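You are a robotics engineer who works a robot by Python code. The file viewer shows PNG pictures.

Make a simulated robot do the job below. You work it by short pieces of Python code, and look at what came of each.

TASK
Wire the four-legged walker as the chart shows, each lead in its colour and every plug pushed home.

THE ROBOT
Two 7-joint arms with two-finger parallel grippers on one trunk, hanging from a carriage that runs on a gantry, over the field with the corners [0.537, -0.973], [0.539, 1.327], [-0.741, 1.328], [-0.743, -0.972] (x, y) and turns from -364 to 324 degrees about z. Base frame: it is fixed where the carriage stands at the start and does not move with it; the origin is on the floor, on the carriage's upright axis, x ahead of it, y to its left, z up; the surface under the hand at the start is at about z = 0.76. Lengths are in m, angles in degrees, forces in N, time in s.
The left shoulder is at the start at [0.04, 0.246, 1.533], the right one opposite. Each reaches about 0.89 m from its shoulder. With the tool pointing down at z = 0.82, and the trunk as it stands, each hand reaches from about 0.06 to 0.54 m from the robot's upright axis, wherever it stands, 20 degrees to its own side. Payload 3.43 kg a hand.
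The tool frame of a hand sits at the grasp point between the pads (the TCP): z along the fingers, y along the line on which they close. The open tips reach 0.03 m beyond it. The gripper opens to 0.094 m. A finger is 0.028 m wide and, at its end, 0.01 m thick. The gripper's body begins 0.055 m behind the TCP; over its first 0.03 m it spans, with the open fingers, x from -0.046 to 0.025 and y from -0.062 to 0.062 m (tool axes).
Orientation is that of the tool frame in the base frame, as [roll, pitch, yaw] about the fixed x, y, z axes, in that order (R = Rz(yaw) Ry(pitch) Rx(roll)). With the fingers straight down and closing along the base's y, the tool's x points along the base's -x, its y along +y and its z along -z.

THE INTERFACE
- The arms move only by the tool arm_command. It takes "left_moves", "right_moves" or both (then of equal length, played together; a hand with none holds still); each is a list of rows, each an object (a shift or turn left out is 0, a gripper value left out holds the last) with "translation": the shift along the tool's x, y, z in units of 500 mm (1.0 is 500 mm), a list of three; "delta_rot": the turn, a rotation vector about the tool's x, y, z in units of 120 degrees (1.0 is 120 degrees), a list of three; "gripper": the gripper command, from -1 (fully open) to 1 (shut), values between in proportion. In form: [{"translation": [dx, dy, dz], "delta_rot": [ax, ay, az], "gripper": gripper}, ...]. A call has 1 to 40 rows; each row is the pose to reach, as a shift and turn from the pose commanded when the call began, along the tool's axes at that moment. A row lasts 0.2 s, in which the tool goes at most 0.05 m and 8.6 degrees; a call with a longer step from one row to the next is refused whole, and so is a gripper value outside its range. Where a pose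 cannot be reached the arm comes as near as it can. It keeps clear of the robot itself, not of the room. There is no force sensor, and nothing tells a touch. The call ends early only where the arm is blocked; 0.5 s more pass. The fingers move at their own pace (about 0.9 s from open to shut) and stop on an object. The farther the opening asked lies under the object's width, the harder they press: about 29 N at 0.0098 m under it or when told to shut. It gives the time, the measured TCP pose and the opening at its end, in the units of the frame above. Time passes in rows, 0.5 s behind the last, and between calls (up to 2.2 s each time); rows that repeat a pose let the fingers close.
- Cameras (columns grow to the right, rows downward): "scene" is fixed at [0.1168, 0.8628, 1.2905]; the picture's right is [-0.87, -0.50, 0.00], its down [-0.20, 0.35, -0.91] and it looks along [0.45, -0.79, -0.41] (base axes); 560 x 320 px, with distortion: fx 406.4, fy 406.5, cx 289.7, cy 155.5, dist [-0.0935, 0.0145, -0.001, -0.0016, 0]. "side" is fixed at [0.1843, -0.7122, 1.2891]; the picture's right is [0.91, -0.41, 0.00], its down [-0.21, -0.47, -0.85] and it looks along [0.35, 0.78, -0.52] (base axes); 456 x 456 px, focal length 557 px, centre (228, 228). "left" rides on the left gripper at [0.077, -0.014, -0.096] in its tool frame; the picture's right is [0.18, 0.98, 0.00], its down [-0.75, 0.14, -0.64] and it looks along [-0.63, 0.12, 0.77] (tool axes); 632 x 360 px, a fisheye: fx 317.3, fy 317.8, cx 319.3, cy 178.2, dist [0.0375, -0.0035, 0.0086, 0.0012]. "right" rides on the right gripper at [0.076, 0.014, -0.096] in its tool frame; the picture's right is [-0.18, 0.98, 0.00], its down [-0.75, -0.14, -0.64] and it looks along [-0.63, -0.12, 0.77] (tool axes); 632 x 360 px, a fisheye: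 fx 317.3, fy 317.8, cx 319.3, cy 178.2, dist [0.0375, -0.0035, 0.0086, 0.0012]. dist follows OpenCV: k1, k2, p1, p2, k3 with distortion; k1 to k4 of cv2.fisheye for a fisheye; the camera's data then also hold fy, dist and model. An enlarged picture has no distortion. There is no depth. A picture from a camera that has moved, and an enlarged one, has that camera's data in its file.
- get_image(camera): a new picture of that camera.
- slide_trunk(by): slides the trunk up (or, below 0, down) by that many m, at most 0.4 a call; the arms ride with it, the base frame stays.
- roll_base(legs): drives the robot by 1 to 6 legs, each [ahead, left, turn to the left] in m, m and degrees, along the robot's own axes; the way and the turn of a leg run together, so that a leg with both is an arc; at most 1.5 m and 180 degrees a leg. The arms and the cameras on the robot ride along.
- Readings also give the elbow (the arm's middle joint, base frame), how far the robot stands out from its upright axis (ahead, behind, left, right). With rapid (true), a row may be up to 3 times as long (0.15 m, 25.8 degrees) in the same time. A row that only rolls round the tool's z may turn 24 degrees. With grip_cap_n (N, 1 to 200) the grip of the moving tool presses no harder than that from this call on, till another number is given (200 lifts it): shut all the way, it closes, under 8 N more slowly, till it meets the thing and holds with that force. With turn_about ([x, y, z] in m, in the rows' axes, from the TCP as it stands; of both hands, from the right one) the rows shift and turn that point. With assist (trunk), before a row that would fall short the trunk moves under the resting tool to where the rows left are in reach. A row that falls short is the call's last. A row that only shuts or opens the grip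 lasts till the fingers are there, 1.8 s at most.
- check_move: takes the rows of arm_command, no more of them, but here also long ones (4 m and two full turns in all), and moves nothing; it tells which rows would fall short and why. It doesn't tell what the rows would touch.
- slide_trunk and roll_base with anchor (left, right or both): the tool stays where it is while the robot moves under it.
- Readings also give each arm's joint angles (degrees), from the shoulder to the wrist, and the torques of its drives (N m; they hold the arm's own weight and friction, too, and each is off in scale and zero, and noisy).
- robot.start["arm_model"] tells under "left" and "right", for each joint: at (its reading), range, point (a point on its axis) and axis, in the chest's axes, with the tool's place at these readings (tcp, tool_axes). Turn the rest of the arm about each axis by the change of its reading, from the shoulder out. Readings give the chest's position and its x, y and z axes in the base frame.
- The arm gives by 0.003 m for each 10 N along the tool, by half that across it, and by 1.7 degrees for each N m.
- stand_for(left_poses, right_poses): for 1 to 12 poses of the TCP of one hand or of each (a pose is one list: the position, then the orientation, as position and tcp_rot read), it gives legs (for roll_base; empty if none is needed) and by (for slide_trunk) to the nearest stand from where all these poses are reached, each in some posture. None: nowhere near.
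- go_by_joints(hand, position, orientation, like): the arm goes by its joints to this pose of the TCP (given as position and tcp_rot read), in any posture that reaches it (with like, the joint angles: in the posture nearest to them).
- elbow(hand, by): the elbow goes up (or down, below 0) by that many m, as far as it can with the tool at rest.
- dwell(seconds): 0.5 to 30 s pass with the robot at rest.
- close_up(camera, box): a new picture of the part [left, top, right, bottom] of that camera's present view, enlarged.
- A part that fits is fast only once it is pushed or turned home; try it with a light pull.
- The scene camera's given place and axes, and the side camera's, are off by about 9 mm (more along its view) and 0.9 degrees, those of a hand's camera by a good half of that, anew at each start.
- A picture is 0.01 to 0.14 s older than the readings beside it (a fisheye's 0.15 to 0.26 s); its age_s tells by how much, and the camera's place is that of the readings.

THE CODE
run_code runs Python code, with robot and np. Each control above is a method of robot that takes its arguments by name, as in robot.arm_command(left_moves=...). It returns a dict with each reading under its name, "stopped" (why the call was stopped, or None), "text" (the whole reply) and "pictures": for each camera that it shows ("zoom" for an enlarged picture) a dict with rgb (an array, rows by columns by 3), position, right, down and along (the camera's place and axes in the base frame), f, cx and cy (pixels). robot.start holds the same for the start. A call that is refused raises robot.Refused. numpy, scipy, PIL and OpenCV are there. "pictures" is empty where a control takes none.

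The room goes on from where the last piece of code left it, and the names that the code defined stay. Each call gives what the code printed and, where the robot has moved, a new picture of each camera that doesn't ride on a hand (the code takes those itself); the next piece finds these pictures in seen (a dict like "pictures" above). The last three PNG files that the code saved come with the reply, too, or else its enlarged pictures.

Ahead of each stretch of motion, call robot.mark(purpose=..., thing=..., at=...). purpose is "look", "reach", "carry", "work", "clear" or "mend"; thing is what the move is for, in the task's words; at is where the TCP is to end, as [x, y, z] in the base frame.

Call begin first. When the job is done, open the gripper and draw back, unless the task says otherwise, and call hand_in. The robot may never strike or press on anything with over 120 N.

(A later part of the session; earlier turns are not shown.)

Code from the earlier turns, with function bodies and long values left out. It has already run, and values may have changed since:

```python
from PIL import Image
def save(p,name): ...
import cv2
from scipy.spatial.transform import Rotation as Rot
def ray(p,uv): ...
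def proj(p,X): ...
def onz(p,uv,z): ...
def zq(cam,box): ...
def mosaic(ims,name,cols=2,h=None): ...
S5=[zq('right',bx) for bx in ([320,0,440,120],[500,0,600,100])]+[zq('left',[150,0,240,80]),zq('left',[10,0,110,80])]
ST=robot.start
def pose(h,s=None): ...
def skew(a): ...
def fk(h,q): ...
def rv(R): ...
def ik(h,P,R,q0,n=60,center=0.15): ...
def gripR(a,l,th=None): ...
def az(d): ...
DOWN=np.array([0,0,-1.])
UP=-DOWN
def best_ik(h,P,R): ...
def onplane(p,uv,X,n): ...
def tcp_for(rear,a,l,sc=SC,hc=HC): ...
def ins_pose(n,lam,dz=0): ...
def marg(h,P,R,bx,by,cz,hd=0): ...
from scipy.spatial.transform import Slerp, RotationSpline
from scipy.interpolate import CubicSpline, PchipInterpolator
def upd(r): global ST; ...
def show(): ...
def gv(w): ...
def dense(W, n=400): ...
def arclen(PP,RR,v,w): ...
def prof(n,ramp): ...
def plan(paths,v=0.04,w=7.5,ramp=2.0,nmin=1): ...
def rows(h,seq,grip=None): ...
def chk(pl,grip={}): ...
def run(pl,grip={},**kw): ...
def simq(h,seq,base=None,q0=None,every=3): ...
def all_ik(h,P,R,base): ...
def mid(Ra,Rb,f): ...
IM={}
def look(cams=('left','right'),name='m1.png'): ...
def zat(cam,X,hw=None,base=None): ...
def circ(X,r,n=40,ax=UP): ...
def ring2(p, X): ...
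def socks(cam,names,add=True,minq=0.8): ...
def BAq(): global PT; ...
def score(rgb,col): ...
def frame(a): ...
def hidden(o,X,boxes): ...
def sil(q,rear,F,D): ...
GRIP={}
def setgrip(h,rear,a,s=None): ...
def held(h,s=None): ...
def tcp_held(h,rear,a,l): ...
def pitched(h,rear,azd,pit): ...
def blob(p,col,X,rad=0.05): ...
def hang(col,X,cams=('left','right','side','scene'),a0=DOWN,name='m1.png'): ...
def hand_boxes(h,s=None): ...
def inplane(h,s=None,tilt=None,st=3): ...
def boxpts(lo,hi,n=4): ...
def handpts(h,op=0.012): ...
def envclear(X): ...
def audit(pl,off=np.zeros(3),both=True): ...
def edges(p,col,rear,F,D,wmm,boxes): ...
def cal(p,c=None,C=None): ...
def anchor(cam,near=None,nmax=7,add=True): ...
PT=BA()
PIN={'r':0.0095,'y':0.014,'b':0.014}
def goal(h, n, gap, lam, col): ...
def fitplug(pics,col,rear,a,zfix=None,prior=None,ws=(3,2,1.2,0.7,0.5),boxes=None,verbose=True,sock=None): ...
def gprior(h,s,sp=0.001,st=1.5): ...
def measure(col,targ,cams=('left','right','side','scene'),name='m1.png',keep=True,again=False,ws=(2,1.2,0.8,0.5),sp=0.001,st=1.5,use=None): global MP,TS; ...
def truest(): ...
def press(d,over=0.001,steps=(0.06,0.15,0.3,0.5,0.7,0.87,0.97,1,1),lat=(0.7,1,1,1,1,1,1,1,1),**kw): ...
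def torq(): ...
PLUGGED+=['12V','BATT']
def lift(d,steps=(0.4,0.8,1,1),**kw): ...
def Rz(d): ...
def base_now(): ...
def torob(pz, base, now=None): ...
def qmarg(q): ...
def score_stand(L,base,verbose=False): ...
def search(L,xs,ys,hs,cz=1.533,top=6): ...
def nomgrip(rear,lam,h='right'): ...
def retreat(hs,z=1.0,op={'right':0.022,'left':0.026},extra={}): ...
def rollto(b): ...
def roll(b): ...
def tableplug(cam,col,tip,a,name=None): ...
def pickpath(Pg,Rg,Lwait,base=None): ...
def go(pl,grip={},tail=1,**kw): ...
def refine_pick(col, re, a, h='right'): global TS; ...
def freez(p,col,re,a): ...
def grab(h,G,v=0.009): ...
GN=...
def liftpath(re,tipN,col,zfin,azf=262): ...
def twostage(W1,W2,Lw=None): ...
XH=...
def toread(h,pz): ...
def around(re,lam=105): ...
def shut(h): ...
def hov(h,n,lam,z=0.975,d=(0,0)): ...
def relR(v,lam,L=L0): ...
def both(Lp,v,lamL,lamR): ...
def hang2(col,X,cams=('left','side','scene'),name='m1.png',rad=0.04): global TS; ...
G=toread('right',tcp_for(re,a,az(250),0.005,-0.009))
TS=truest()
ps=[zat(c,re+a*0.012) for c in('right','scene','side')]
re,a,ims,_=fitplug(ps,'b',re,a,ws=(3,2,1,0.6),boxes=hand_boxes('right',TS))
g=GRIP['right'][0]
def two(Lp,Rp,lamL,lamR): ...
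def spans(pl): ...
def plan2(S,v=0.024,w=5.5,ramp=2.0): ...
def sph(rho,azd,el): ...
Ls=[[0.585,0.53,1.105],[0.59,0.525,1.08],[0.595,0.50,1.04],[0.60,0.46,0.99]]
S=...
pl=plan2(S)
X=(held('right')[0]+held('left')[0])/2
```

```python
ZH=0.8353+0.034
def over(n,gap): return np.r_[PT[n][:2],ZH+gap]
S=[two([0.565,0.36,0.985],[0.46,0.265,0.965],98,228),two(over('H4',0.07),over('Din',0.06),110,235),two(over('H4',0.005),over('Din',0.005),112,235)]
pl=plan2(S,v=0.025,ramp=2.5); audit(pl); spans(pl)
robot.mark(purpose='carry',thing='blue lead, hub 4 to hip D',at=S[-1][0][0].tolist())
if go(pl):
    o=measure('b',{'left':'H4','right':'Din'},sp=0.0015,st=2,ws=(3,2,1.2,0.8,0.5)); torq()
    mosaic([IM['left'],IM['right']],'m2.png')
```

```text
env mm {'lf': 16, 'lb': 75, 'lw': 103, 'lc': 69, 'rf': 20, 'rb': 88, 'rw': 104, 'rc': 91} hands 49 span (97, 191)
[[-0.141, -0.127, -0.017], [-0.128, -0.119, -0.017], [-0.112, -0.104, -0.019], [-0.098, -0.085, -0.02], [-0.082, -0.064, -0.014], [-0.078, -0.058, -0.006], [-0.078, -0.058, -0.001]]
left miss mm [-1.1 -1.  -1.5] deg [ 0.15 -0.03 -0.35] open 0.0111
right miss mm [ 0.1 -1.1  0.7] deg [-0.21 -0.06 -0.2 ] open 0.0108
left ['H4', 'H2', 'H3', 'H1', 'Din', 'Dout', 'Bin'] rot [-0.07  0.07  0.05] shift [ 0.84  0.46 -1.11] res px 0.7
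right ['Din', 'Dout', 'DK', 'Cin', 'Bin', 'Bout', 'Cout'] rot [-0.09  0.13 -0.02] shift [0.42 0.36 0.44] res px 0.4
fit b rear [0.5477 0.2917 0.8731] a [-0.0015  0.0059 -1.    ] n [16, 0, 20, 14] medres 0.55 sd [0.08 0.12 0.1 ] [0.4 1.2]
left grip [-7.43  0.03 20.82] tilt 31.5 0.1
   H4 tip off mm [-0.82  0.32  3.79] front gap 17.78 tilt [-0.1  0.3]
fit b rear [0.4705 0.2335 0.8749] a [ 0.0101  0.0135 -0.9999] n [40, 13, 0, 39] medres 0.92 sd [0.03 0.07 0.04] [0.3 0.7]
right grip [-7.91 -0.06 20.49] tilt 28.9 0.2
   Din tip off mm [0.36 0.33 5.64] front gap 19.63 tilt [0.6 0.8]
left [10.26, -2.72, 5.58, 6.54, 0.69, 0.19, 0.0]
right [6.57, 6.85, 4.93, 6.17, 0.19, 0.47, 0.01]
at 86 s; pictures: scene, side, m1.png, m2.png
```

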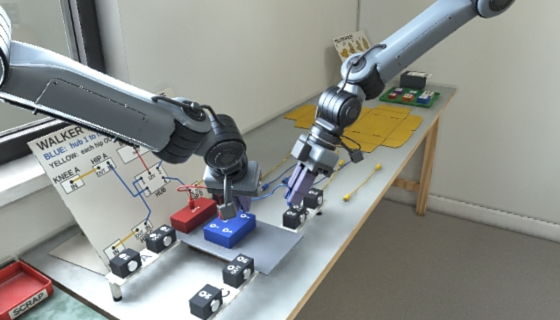

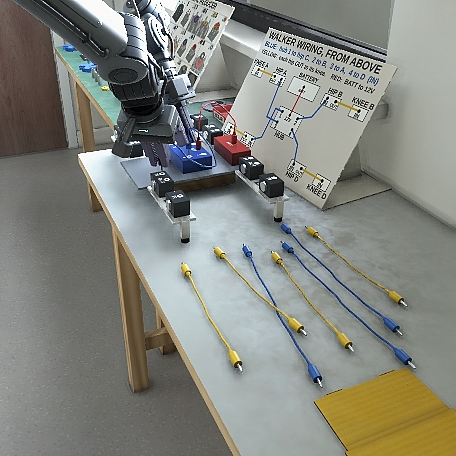

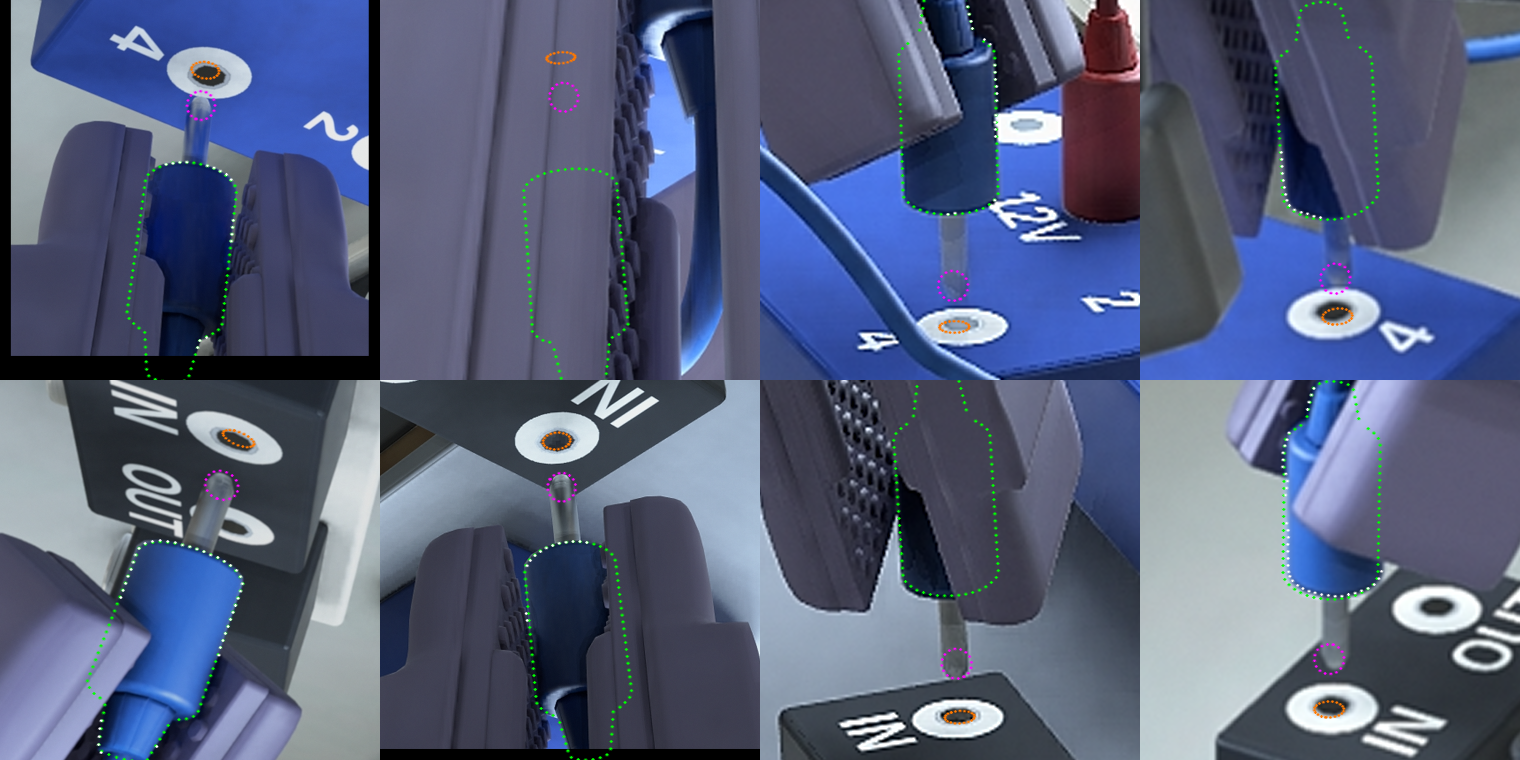

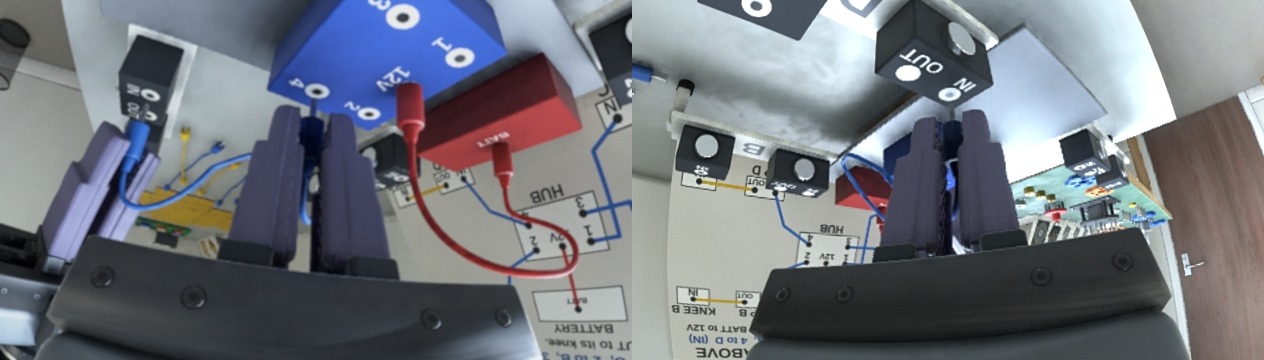

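```python
def offs(o,targ,col):
    d={}
    for h,n in targ.items():
        re,a=o[h]; t=(re+a*(0.02+PIN[col]*0.7)-PT[n])*1000; d[h]=(t[0],t[1],(re+a*0.02-PT[n])[2]*1000)
    return d
def home(o,targ,col,over=0.0042):
    d=offs(o,targ,col); print({h:np.round(v,2) for h,v in d.items()})
    robot.mark(purpose='work',thing='push plugs home in '+' and '.join(targ.values()),at=(pose(list(targ)[0])[0]-[0,0,0.018]).tolist())
    press(d,over=over,steps=(0.05,0.14,0.27,0.42,0.57,0.71,0.83,0.93,1,1),lat=(0.75,1,1,1,1,1,1,1,1,1)); torq()
    for n in targ.values():
        if n not in PLUGGED: PLUGGED.append(n)
    return check(targ,col)
def check(targ,col):
    o=measure(col,targ,keep=False,sp=0.001,st=2)
    for h,n in targ.items():
        P,R=pose(h,TS); print(h,'in hand',(R.T@(o[h][0]-P)*1000).round(2),'gap by hand',round((held(h,TS)[0]+held(h,TS)[1]*0.02-PT[n])[2]*1000,2))
    return o
T={'left':'H4','right':'Din'}
o2=home(o,T,'b')
```

```text
{'left': array([-0.81,  0.29, 17.78]), 'right': array([ 0.32,  0.27, 19.63])}
left miss mm [ 1.1 -0.4  3.2] deg [-0.37 -0.15  0.3 ] open 0.0111
right miss mm [1.5 1.6 2.3] deg [ 0.48 -0.02  0.25] open 0.0108
left [6.74, -2.16, 2.78, 3.0, -0.2, 0.14, -0.11]
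right [7.07, 7.34, 4.2, 2.9, 0.75, -0.57, 0.06]
left ['H3', 'H1', 'Bin'] rot [-0.02 -0.03 -0.03] shift [-0.06  0.64 -0.33] res px 0.2
right ['DK', 'Cin', 'Bin', 'Bout', 'Cout', 'BK', 'CK'] rot [-0.11  0.06 -0.03] shift [-1.18 -1.81  0.53] res px 0.1
fit b rear [0.549  0.2903 0.8548] a [ 0.0039 -0.0008 -1.    ] n [3, 0, 3, 0] medres 0.0 sd [1.   1.01 1.  ] [0.7 1.9]
   H4 tip off mm [  0.61  -1.36 -14.45] front gap -0.45 tilt [ 0.2 -0. ]
fit b rear [0.4704 0.2328 0.8552] a [ 0.0125  0.035  -0.9993] n [48, 12, 6, 36] medres 0.76 sd [0.03 0.08 0.04] [0.3 0.7]
   Din tip off mm [  0.39   0.34 -14.11] front gap -0.11 tilt [0.7 2. ]
left in hand [-7.43  0.01 20.82] gap by hand -0.45
right in hand [-7.77 -0.3  20.28] gap by hand -0.24
at 88 s; pictures: scene, side, m1.png
```

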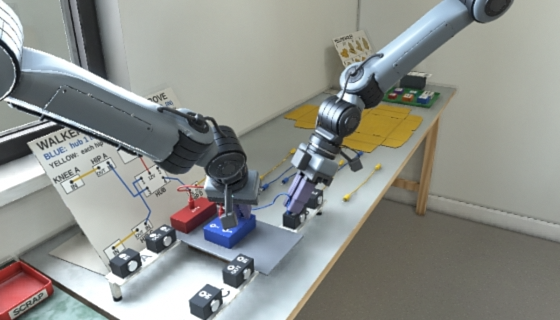

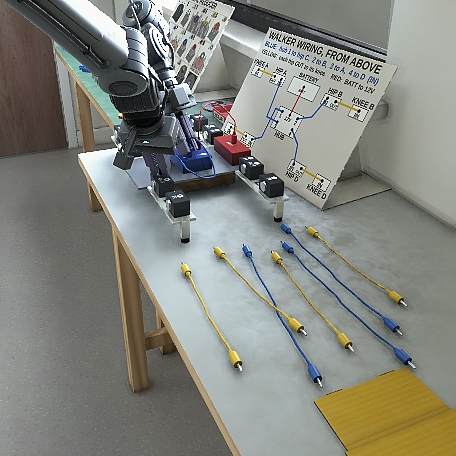

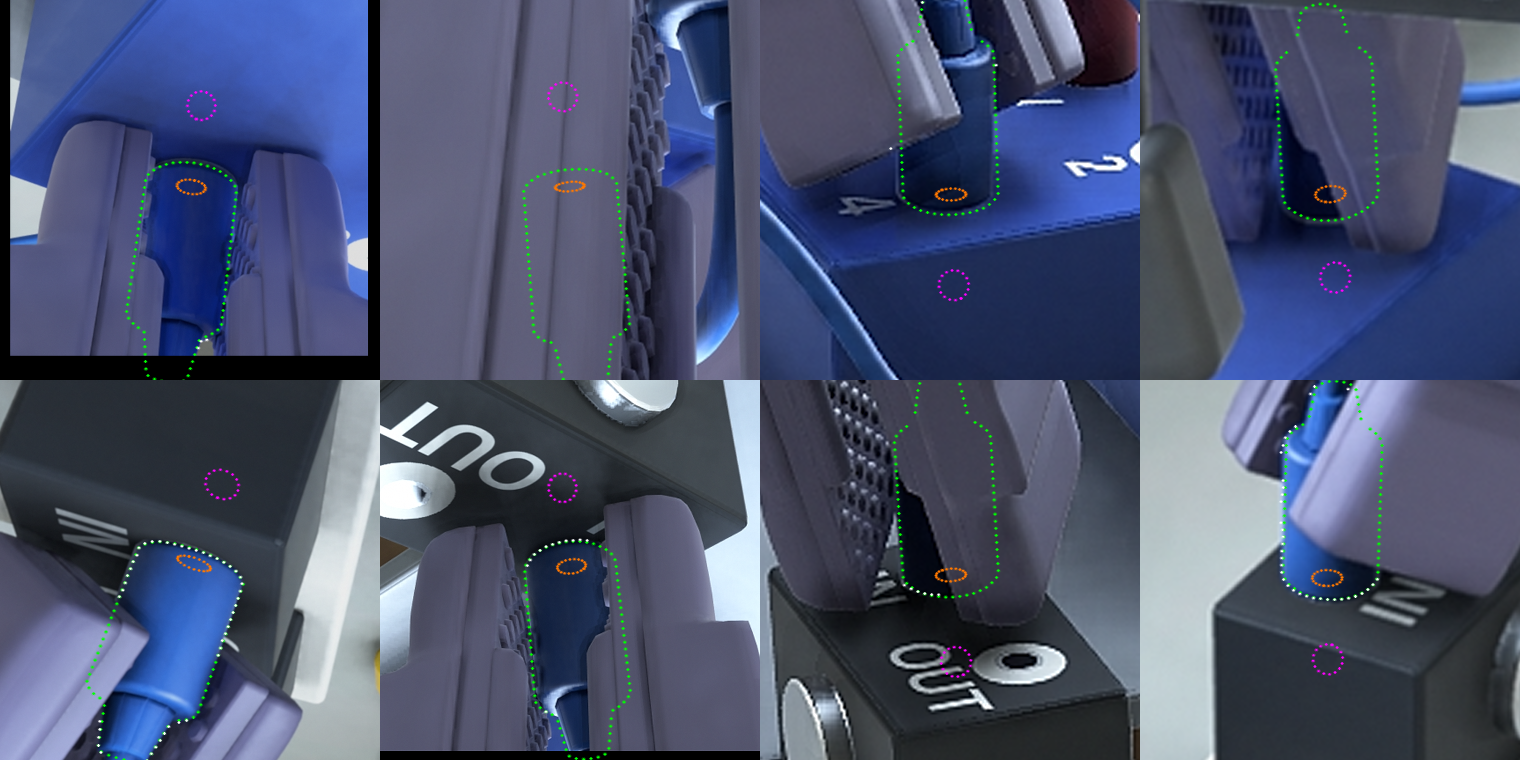

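```python
def pull(targ,col,up=5.2):
    robot.mark(purpose='work',thing='light pull on plugs in '+' and '.join(targ.values()),at=pose(list(targ)[0])[0].tolist())
    lift({h:up for h in targ}); torq(); return check(targ,col)
o3=pull(T,'b')
X=np.array([0.54,0.24,0.89])
mosaic([zat('scene',X,70),zat('side',X,55)],'m2.png')
```

```text
left miss mm [ 0.1  0.1 -5.1] deg [ 0.19  0.07 -0.2 ] open 0.0111
right miss mm [ 0.   0.4 -5. ] deg [-0.35  0.03 -0.2 ] open 0.0108
left [9.71, -3.37, 4.5, 6.44, 0.58, 0.06, -0.04]
right [8.92, 7.12, 5.54, 6.0, 0.62, 0.52, 0.02]
left ['H3', 'H1', 'Bin'] rot [-0.16  0.03 -0.03] shift [ 1.19  0.21 -0.15] res px 0.2
right ['DK', 'Cin', 'Bin', 'Bout', 'Cout', 'BK'] rot [-0.25  0.16  0.06] shift [-0.7  -1.25  0.4 ] res px 0.2
fit b rear [0.5489 0.2904 0.8549] a [ 0.003  0.003 -1.   ] n [3, 0, 2, 0] medres 0.0 sd [1.   1.01 1.  ] [0.7 1.9]
   H4 tip off mm [  0.51  -1.08 -14.37] front gap -0.37 tilt [0.2 0.2]
fit b rear [0.4704 0.2329 0.8552] a [ 0.0118  0.0347 -0.9993] n [47, 12, 5, 33] medres 0.78 sd [0.03 0.08 0.04] [0.3 0.8]
   Din tip off mm [  0.36   0.41 -14.07] front gap -0.08 tilt [0.7 2. ]
left in hand [-7.43  0.01 20.82] gap by hand -0.37
right in hand [-7.72 -0.32 20.24] gap by hand -0.22
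at 89 s; pictures: scene, side, m1.png, m2.png
```

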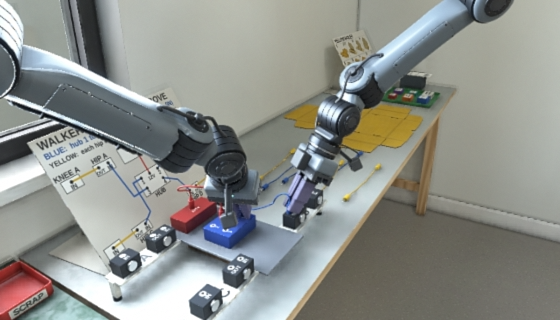

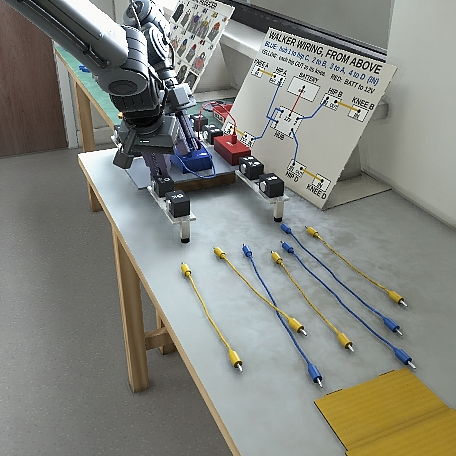

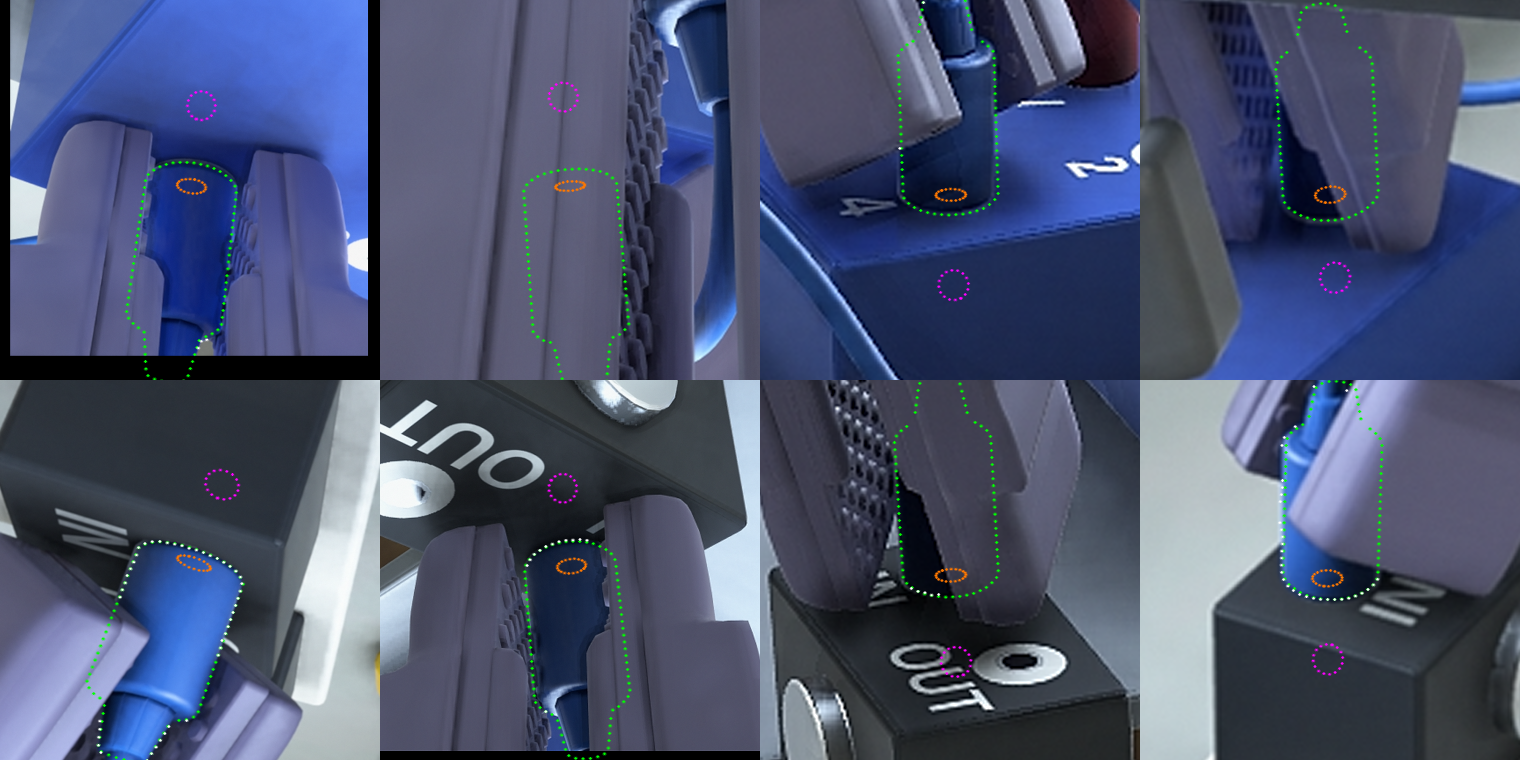

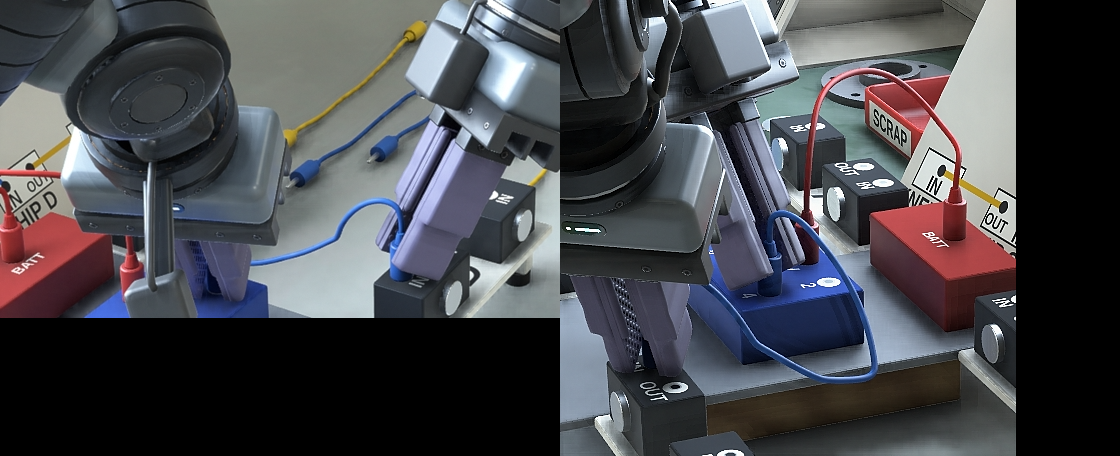

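```python
pl,g=retreat(('left','right'),op={'right':0.022,'left':0.022})
g['left']=[gv(0.022)]*3+[gv(0.026)]*(len(pl['left'])-3)
robot.mark(purpose='clear',thing='blue lead',at=pl['right'][-1][0].tolist())
ok=go(pl,g,tail=0); show()
look(('left','right','side','scene'),None)
X=np.array([0.56,0.27,0.86])
mosaic([zat('scene',X,60),zat('side',X,45)],'m2.png')
q=cal(dict(S5[0],**{k:robot.start.get(k) for k in ()}))
p=zq('side',[330,120,456,260]); p['st']=0; save(p,'m1.png'); PW=p
Pk=tcp_for([0.628,-0.291,0.7665],az(271),UP,0.005,-0.0055)
L=[('right',Pk),('right',(Pk[0]+[0,0,0.04],Pk[1])),('right',nomgrip([0.615,-0.023,1.075],262)),('left',nomgrip([0.62,0.01,0.848],105,'left'))]
o_=search(L,(0.34,0.38,0.42,0.46),(0.08,0.13,0.18),(0,-12,-22))
L2=[('left',nomgrip(PT['Bin']+[0,0,0.02],65,'left')),('right',nomgrip(PT['H2']+[0,0,0.02],282)),('left',nomgrip([0.66,0.37,0.97],80,'left'))]
o_=search(L2,(0.3,0.36,0.42),(0.15,0.25,0.35),(0,-12,-22))
score_stand(L2,[0.42,0.25,1.533,-12],True)
```

```text
left miss mm [-0.3  0.2 -0.4] deg [-0.  -0.   0.5] open 0.0261
right miss mm [-1.2 -1.1  1.9] deg [-0.26 -0.03  0.  ] open 0.022
left [0.5204 0.3621 0.9996] [179.9, 31.4, 112.2] open 0.0261 q [33.4, 32.5, -103.5, 113.2, 2.9, -57.9, 58.0]
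right [0.4262 0.17   1.0019] [-179.7, 29.5, -125.0] open 0.022 q [1.6, 68.2, -56.1, 117.7, -30.0, -17.3, 26.3]
t 91.2 base [0.287, 0.4697, -22.0] chest [0.2909, 0.4698, 1.5332]
[(16, 0.34, 0.13, 0), (15, 0.46, 0.18, -22), (15, 0.34, 0.18, 0), (15, 0.34, 0.08, 0), (14, 0.46, 0.13, -22), (14, 0.46, 0.08, -22)]
[(34, 0.42, 0.25, 0), (29, 0.42, 0.35, -12), (29, 0.36, 0.35, -22), (29, 0.36, 0.25, 0), (28, 0.42, 0.25, -12), (27, 0.42, 0.35, -22)]
   left [ 17.  30. -72.  82. -40. -20.   3.] 43
   right [  8.  17. -68.  80. -41. -34.  -9.] 30
   left [  4.  62. -60. 116. -35. -20.  18.] 28
at 91 s; pictures: scene, side, m2.png, m1.png
```

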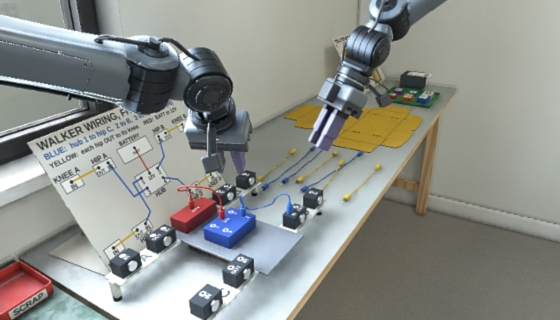

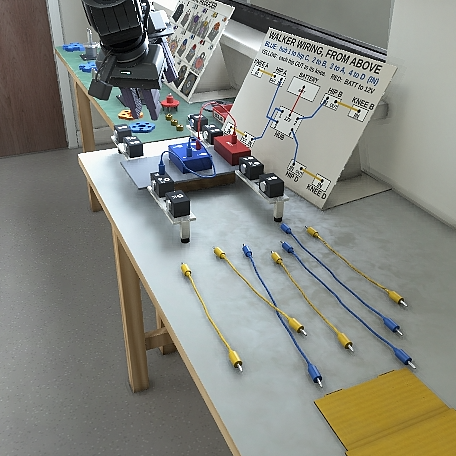

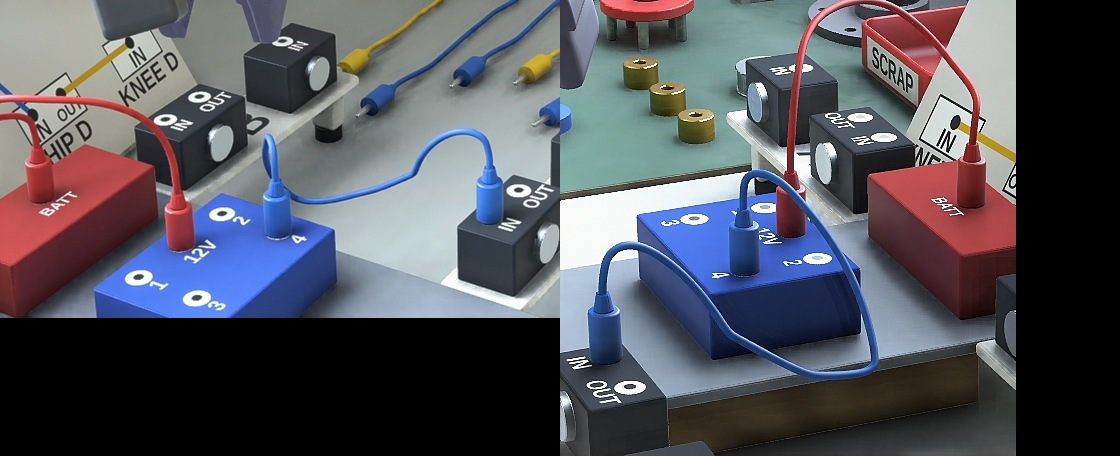

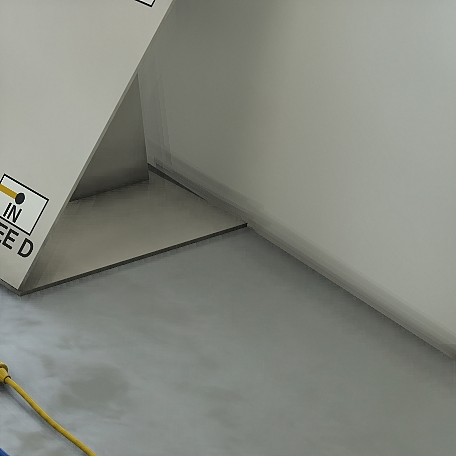

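```python
print('wall',onz(cal(PW),(350,293),0.7605),onz(cal(PW),(440,348),0.7605))
o_=search(L+L2,(0.36,0.39,0.42,0.45),(0.13,0.16,0.19),(5,0,-8))
score_stand(L+L2,[o_[0][1],o_[0][2],1.533,o_[0][3]],True)
re,a,ims,_=tableplug('side','b',(0.6284,-0.324),az(272)); b3=(re,a)
re2,a2,ims2,_=tableplug('side','b',(0.6198,0.0193),az(92)); b3N=re2+a2*0.034
mosaic(ims+ims2,'m1.png')
```

```text
wall [0.9421 0.0191 0.7605] [ 0.9445 -0.0547  0.7605]
[(16, 0.39, 0.19, -8), (15, 0.39, 0.16, -8), (14, 0.36, 0.19, 0), (14, 0.36, 0.16, 0), (14, 0.36, 0.13, 0), (13, 0.42, 0.19, -8)]
   right [ 20.  17. -89.  30.  -5. -72. -18.] 20
   right [ 21.  29. -87.  52. -14. -82. -12.] 30
   right [  2.  66. -38. 128. -57. -16.  32.] 16
   left [  9.   7. -74.  70.  -7. -36.  15.] 20
   left [ 21.  34. -72.  80. -44. -14.  -0.] 40
   right [ 10.   9. -67.  72. -39. -35.  -8.] 22
   left [  8.  64. -58. 110. -41. -11.  15.] 34
fit b rear [ 0.6268 -0.2925  0.7663] a [ 0.0328 -0.9995  0.    ] n [69] medres 0.74 sd [0.06 0.08 0.02] [0.5 0.1]
fit b rear [ 0.6197 -0.0115  0.7663] a [-0.0063  1.      0.    ] n [51] medres 0.45 sd [0.08 0.15 0.02] [0.6 0.1]
at 91 s; pictures: m1.png
```

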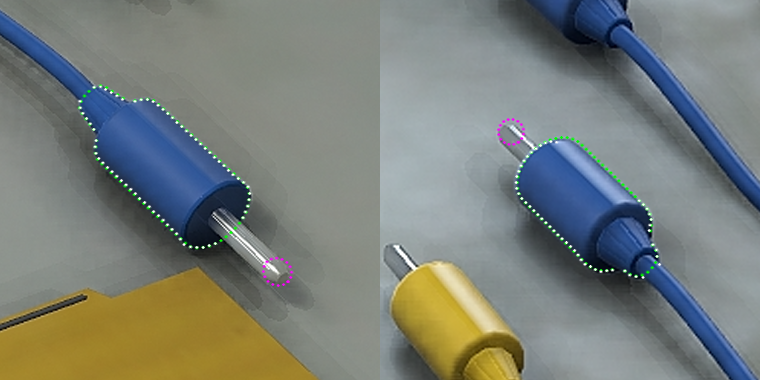

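```python
BS=[0.39,0.19,1.533,-8]
Pg,Rg=tcp_for(*b3,UP,0.005,-0.0055)
Lw=nomgrip([0.60,0.16,0.98],112,'left')
pl=plan(pickpath(Pg,Rg,Lw,BS),ramp=2.5); r=chk(pl)
if 'every row' in r['text']:
    robot.mark(purpose='reach',thing='blue lead',at=Pg.tolist())
    r=roll(BS)
    pl=plan(pickpath(Pg,Rg,Lw),ramp=2.5); audit(pl,both=False)
    if go(pl): G,b3=refine_pick('b',*b3); freez(zat('right',b3[0]+b3[1]*0.012),'b',*b3); show()
```

```text
16 rows: every row is in reach
rolled [ 0.391  0.191  1.533 -7.857]
env mm {'lf': 128, 'lb': 173, 'lw': 185, 'lc': 149, 'rf': 19, 'rb': 34, 'rw': 50, 'rc': 138} hands 144 span 
right miss mm [-0.6  1.6  0.6] deg [-0.1  -0.   -0.28] open 0.022
left miss mm [-0.8  1.5 -0.9] deg [-0.13  0.04  0.15] open 0.0261
fit b rear [ 0.6266 -0.2898  0.7655] a [ 0.0251 -0.9997 -0.0001] n [76] medres 0.72 sd [0.03 0.04 0.02] [0.3 0.1]
dz -0.84 move [  0.9   1.  -19.8]
size says z higher by -2.45
left [0.593  0.177  0.9929] [-179.9, 30.1, 112.2] open 0.0261 q [35.7, 37.7, -110.4, 117.2, 1.7, -50.9, 49.7]
right [ 0.6258 -0.2771  0.8081] [180.0, -60.1, -88.4] open 0.022 q [25.3, 21.7, -95.5, 39.6, -31.4, -74.2, 8.2]
t 97.8 base [0.3904, 0.1914, -7.8] chest [0.3913, 0.1903, 1.5324]
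at 98 s; pictures: scene, side, m1.png
```

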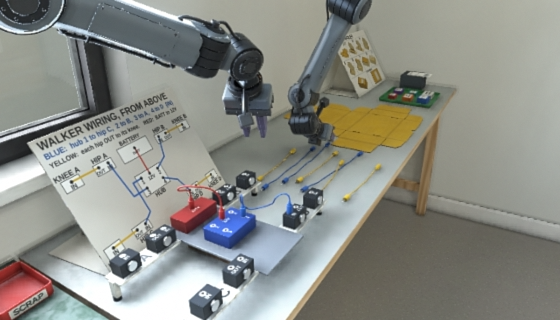

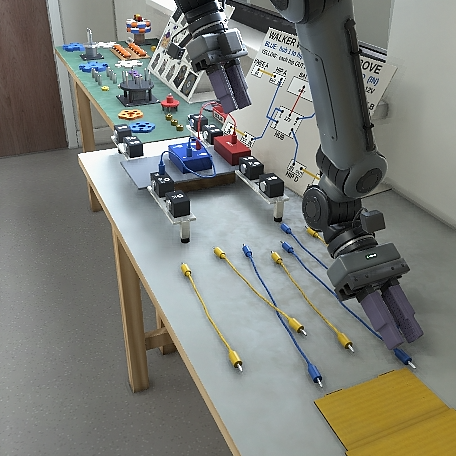

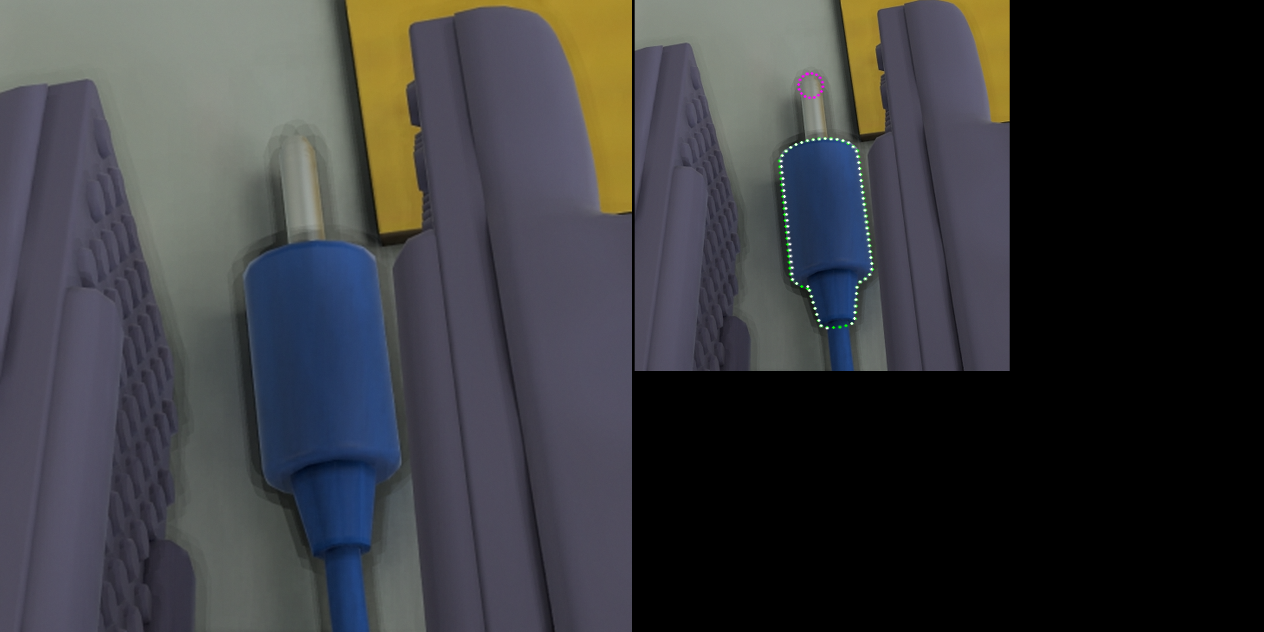

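```python
look(['side','scene'],None)
def fl2(h,s):
    P,R=pose(h,s); g=s[h+'_opening']/2+0.0008
    return [[P+R@[x,sg*g,z] for x,z in((-.0137,0.005),(-.0137,.0297),(.0137,.0297),(.0137,0.005))] for sg in(1,-1)]
P,R=pose('right',TS); p=zat('side',P+R@[0,0,0.03]); u=proj(cal(p),P+R@[0,0,0.03]).astype(int)
k=4; im=cv2.warpAffine(np.asarray(p['rgb']).astype(np.uint8),np.array([[k,0,400-k*u[0]],[0,k,400-k*u[1]]],float),(800,800),flags=cv2.INTER_CUBIC)
im=np.clip(im*1.4,0,255).astype(np.uint8)
for s,c in((TS,(0,255,0)),(ST,(255,0,0))):
    for L_ in fl2('right',s): cv2.polylines(im,[np.round(((proj(cal(p),np.array(L_))-u)*k+400)*16).astype(np.int32)],False,c,1,cv2.LINE_AA,4)
Image.fromarray(im).save('m1.png'); print(TS['right_position'],ST['right_position'],p['f'])
```

```text
[ 0.6254 -0.277   0.8064] [0.6258, -0.2771, 0.8081] 3340.3
at 98 s; pictures: m1.png
```

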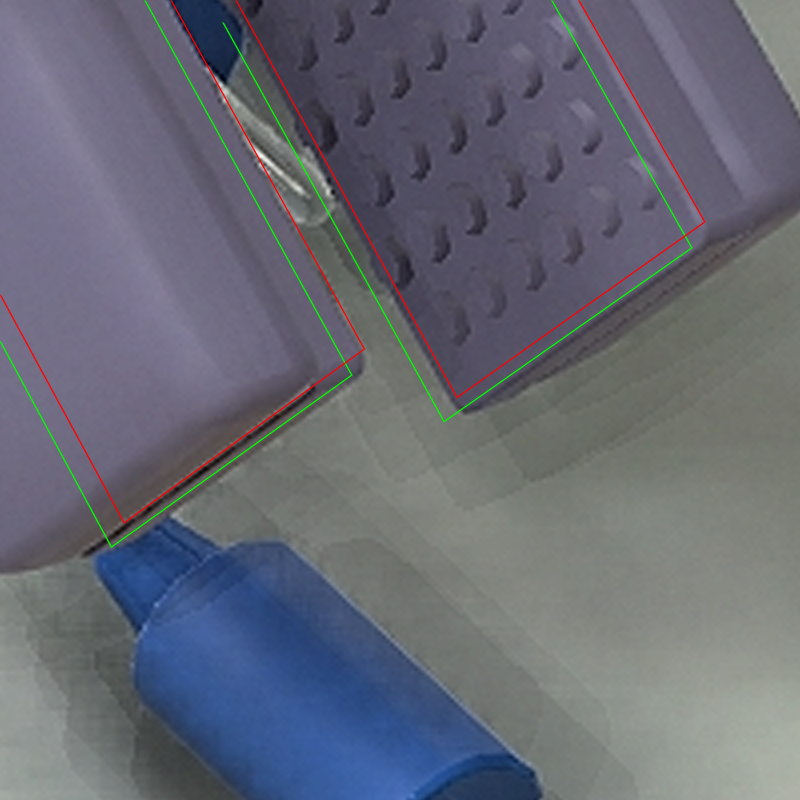

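```python
def pick_and_hang(G,re,tipN,col,zfin,azf=262,lamL=105,dz=-0.0004):
    global XH
    ok=grab('right',(G[0]+[0,0,dz],G[1]))
    if not(ok and 0.009<ST['right_opening']<0.0125): print('no grip'); return False
    GRIP['right']=GN['right']
    W1,W2,XH=liftpath(re,tipN,col,zfin,azf); XH=np.r_[XH[:2],zfin-{'b':0.226,'y':0.152}[col]]
    Lw2=nomgrip(XH+[0,0,0.012]+az(lamL)*0.085,lamL,'left')
    pl=twostage(W1,W2,Lw2); audit(pl,both=False)
    robot.mark(purpose='carry',thing={'b':'blue','y':'yellow'}[col]+' lead',at=W2[-1][0].tolist())
    return go(pl,tail=0)
if pick_and_hang(G,b3[0],b3N,'b',1.085):
    show(); re,a,r1,a1=hang2('b',XH-[0,0,0.009])
```

```text
right miss mm [ 1.  -0.4  0.9] deg [0.01 0.07 0.19] open 0.011
env mm {'lf': 32, 'lb': 84, 'lw': 101, 'lc': 64, 'rf': 6, 'rb': 22, 'rw': 38, 'rc': 126} hands 114 span 
right miss mm [-1.6 -0.3 -0.8] deg [-0.21 -0.06  0.15] open 0.011
left miss mm [0.4 1.4 2.6] deg [0.07 0.11 0.15] open 0.0261
left [0.5938 0.1141 0.8874] [-179.9, 29.9, 105.2] open 0.0261 q [30.9, 21.3, -109.6, 89.3, -1.3, -37.4, 47.9]
right [ 0.6104 -0.0405  1.0982] [-179.9, 29.8, -97.8] open 0.011 q [23.3, 72.3, -63.9, 130.2, -47.0, -14.8, 36.2]
t 105.4 base [0.3904, 0.1914, -7.8] chest [0.3923, 0.1913, 1.5344]
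left ['BK', 'Bout'] rot [-0.01 -0.01  0.02] shift [ 0.75 -1.08 -0.37] res px 0.0
blob [0.6175 0.0163 0.8454] [0.6 0.6]
fit b rear [0.6179 0.017  0.857 ] a [-0.0059  0.0647 -0.9979] n [77, 67, 20] medres 0.41 sd [0.02 0.05 0.04] [0.2 0.5]
fit b rear [0.6174 0.0183 0.8574] a [ 0.0069  0.0207 -0.9998] n [77] medres 0.21 sd [0.14 0.45 0.2 ] [0.3 1. ]
at 105 s; pictures: scene, side, m1.png
```

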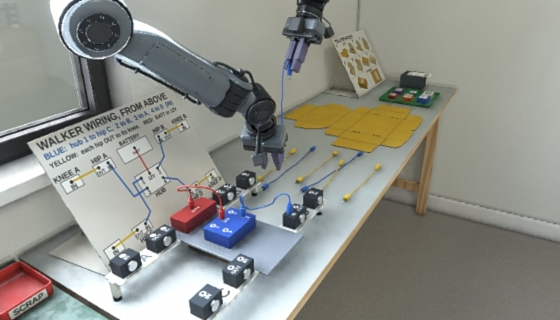

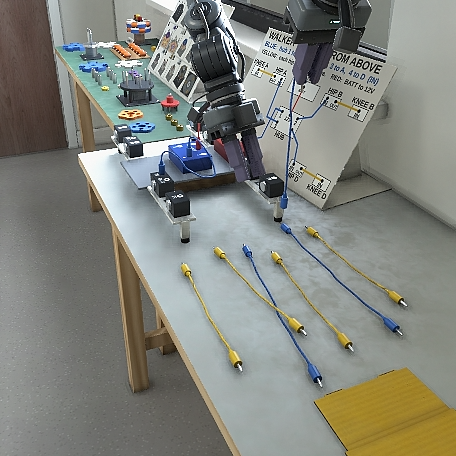

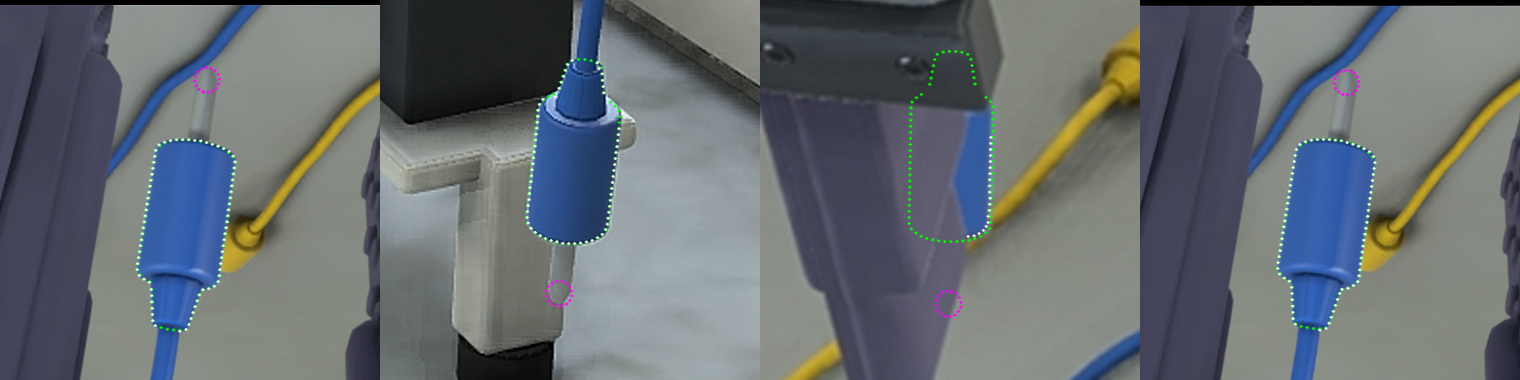

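```python
def around(re,a=DOWN,lam=105):
    G=toread('left',tcp_for(re,a,az(lam),0.005,-0.009))
    pl=plan({'left':[(G[0]+az(lam)*0.035,G[1]),G]},v=0.025,ramp=2.5); return go(pl)
def inpads(col,re):
    global TS
    look(('left','side','scene'),None); TS=truest(); bx=hand_boxes('left',TS)+hand_boxes('right',TS)
    ps=[p for p in (zat(c,re-[0,0,0.012]) for c in('left','side','scene')) if p is not None]
    P,R=pose('left',TS)
    u=blob(ps[0],col,re-[0,0,0.01],0.02)
    if u is not None:
        o_,d_=ray(cal(ps[0]),u); X=o_+d_*(re[2]-0.009-o_[2])/d_[2]
        if np.linalg.norm(X-re)<0.025: re=X+[0,0,0.009]
    r2,a2,ims,_=fitplug(ps,col,re,DOWN,ws=(4,3,2,1.2,0.8),boxes=bx,prior=lambda re,a:a[:2]/0.04)
    mosaic(ims,'m1.png',cols=3); setgrip('left',r2,a2,TS); return r2,a2
robot.mark(purpose='reach',thing='blue lead',at=nomgrip(re,105,'left')[0].tolist())
re=np.array([0.6178,0.015,0.8572])
if around(re,[0,0.03,-1]): re,a=inpads('b',re)
```

```text
left miss mm [-1.  -2.6 -1.4] deg [-0.06  0.08 -0.11] open 0.0261
fit b rear [0.6175 0.0156 0.8575] a [-0.0174  0.0592 -0.9981] n [58, 60, 42] medres 1.02 sd [0.04 0.06 0.06] [0.3 0.5]
left grip [-7.25  1.52 20.96] tilt 32.0 -0.2
at 107 s; pictures: scene, side, m1.png
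```

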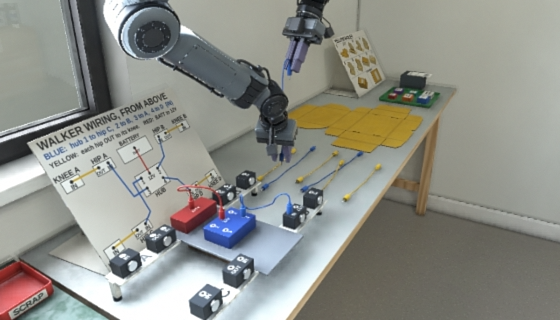

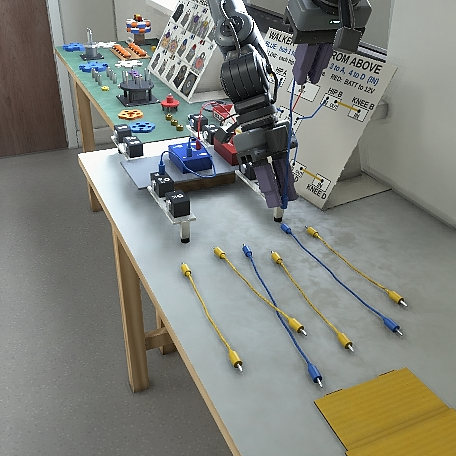

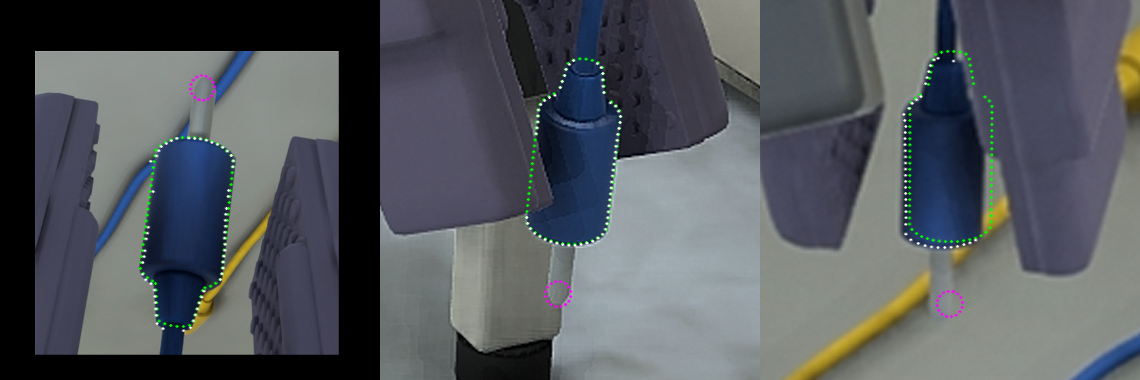

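```python
shut('left'); GRIP['left']=(GRIP['left'][0]*[1,0,1],np.array([np.sin(np.radians(31.5)),0,np.cos(np.radians(31.5))]))
Ls=[[0.635,0.07,0.885],[0.66,0.15,0.925],[0.68,0.23,0.955],[0.70,0.30,0.96]]
S=[two(l,np.array(l)+sph(*s_),a1,a2) for l,s_,a1,a2 in zip(Ls,[(0.216,262,62),(0.208,258,38),(0.198,245,12),(0.165,215,0)],(100,92,80,68),(263,265,268,275))]
S+=[two([0.707,0.30,0.955],over('H2',0.055),62,282),two([0.707,0.295,0.935],over('H2',0.005),60,282)]
pl=plan2(S,v=0.03,ramp=2.5); audit(pl); spans(pl)
robot.mark(purpose='carry',thing='blue lead, hub 2 to hip B',at=S[-1][1][0].tolist())
T={'right':'H2'}
if go(pl):
    torq(); o=measure('b',T,sp=0.0015,st=2,ws=(3,2,1.2,0.8,0.5))
    mosaic([IM['left'],IM['right'],zat('scene',np.array([0.63,0.29,0.9]),70),zat('side',np.array([0.63,0.29,0.9]),55)],'m2.png')
```

```text
left miss mm [ 0.1 -0.1  0. ] deg [0. 0. 0.] open 0.0111
env mm {'lf': 37, 'lb': 48, 'lw': 51, 'lc': 39, 'rf': 9, 'rb': 85, 'rw': 103, 'rc': 74} hands 46 span (130, 228)
[[-0.005, -0.041, 0.225], [-0.012, -0.088, 0.199], [-0.023, -0.132, 0.163], [-0.036, -0.164, 0.122], [-0.065, -0.178, 0.065], [-0.093, -0.169, 0.032], [-0.116, -0.147, 0.017], [-0.132, -0.111, 0.005], [-0.134, -0.058, -0.009], [-0.127, -0.009, -0.029], [-0.127, -0.004, -0.057]]
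left miss mm [ 1.8  1.  -0.1] deg [-0.13 -0.22 -0.34] open 0.0111
right miss mm [1.2 0.5 1.3] deg [ 0.16  0.21 -0.4 ] open 0.011
left [13.94, 4.11, 7.1, 3.54, 0.28, 0.5, -0.07]
right [8.75, -5.58, 3.38, 7.37, 0.23, 0.4, 0.11]
left ['H2', 'H1', 'H3', 'Bin', 'Bout', 'Cin'] rot [-0.01 -0.05 -0.02] shift [ 1.27 -0.24  0.63] res px 0.3
right ['H2', 'Bin', 'Ain', 'Cin', 'Aout', 'Cout', 'AK'] rot [-0.01  0.14  0.05] shift [-0.63  1.4   1.16] res px 0.3
fit b rear [0.5812 0.2928 0.8742] a [-0.006  -0.0109 -0.9999] n [37, 29, 0, 40] medres 0.85 sd [0.04 0.05 0.05] [0.3 0.3]
right grip [-11.38  -0.13  24.29] tilt 30.8 0.3
   H2 tip off mm [0.44 0.87 4.92] front gap 18.92 tilt [-0.3 -0.6]
at 113 s; pictures: scene, side, m1.png, m2.png
```

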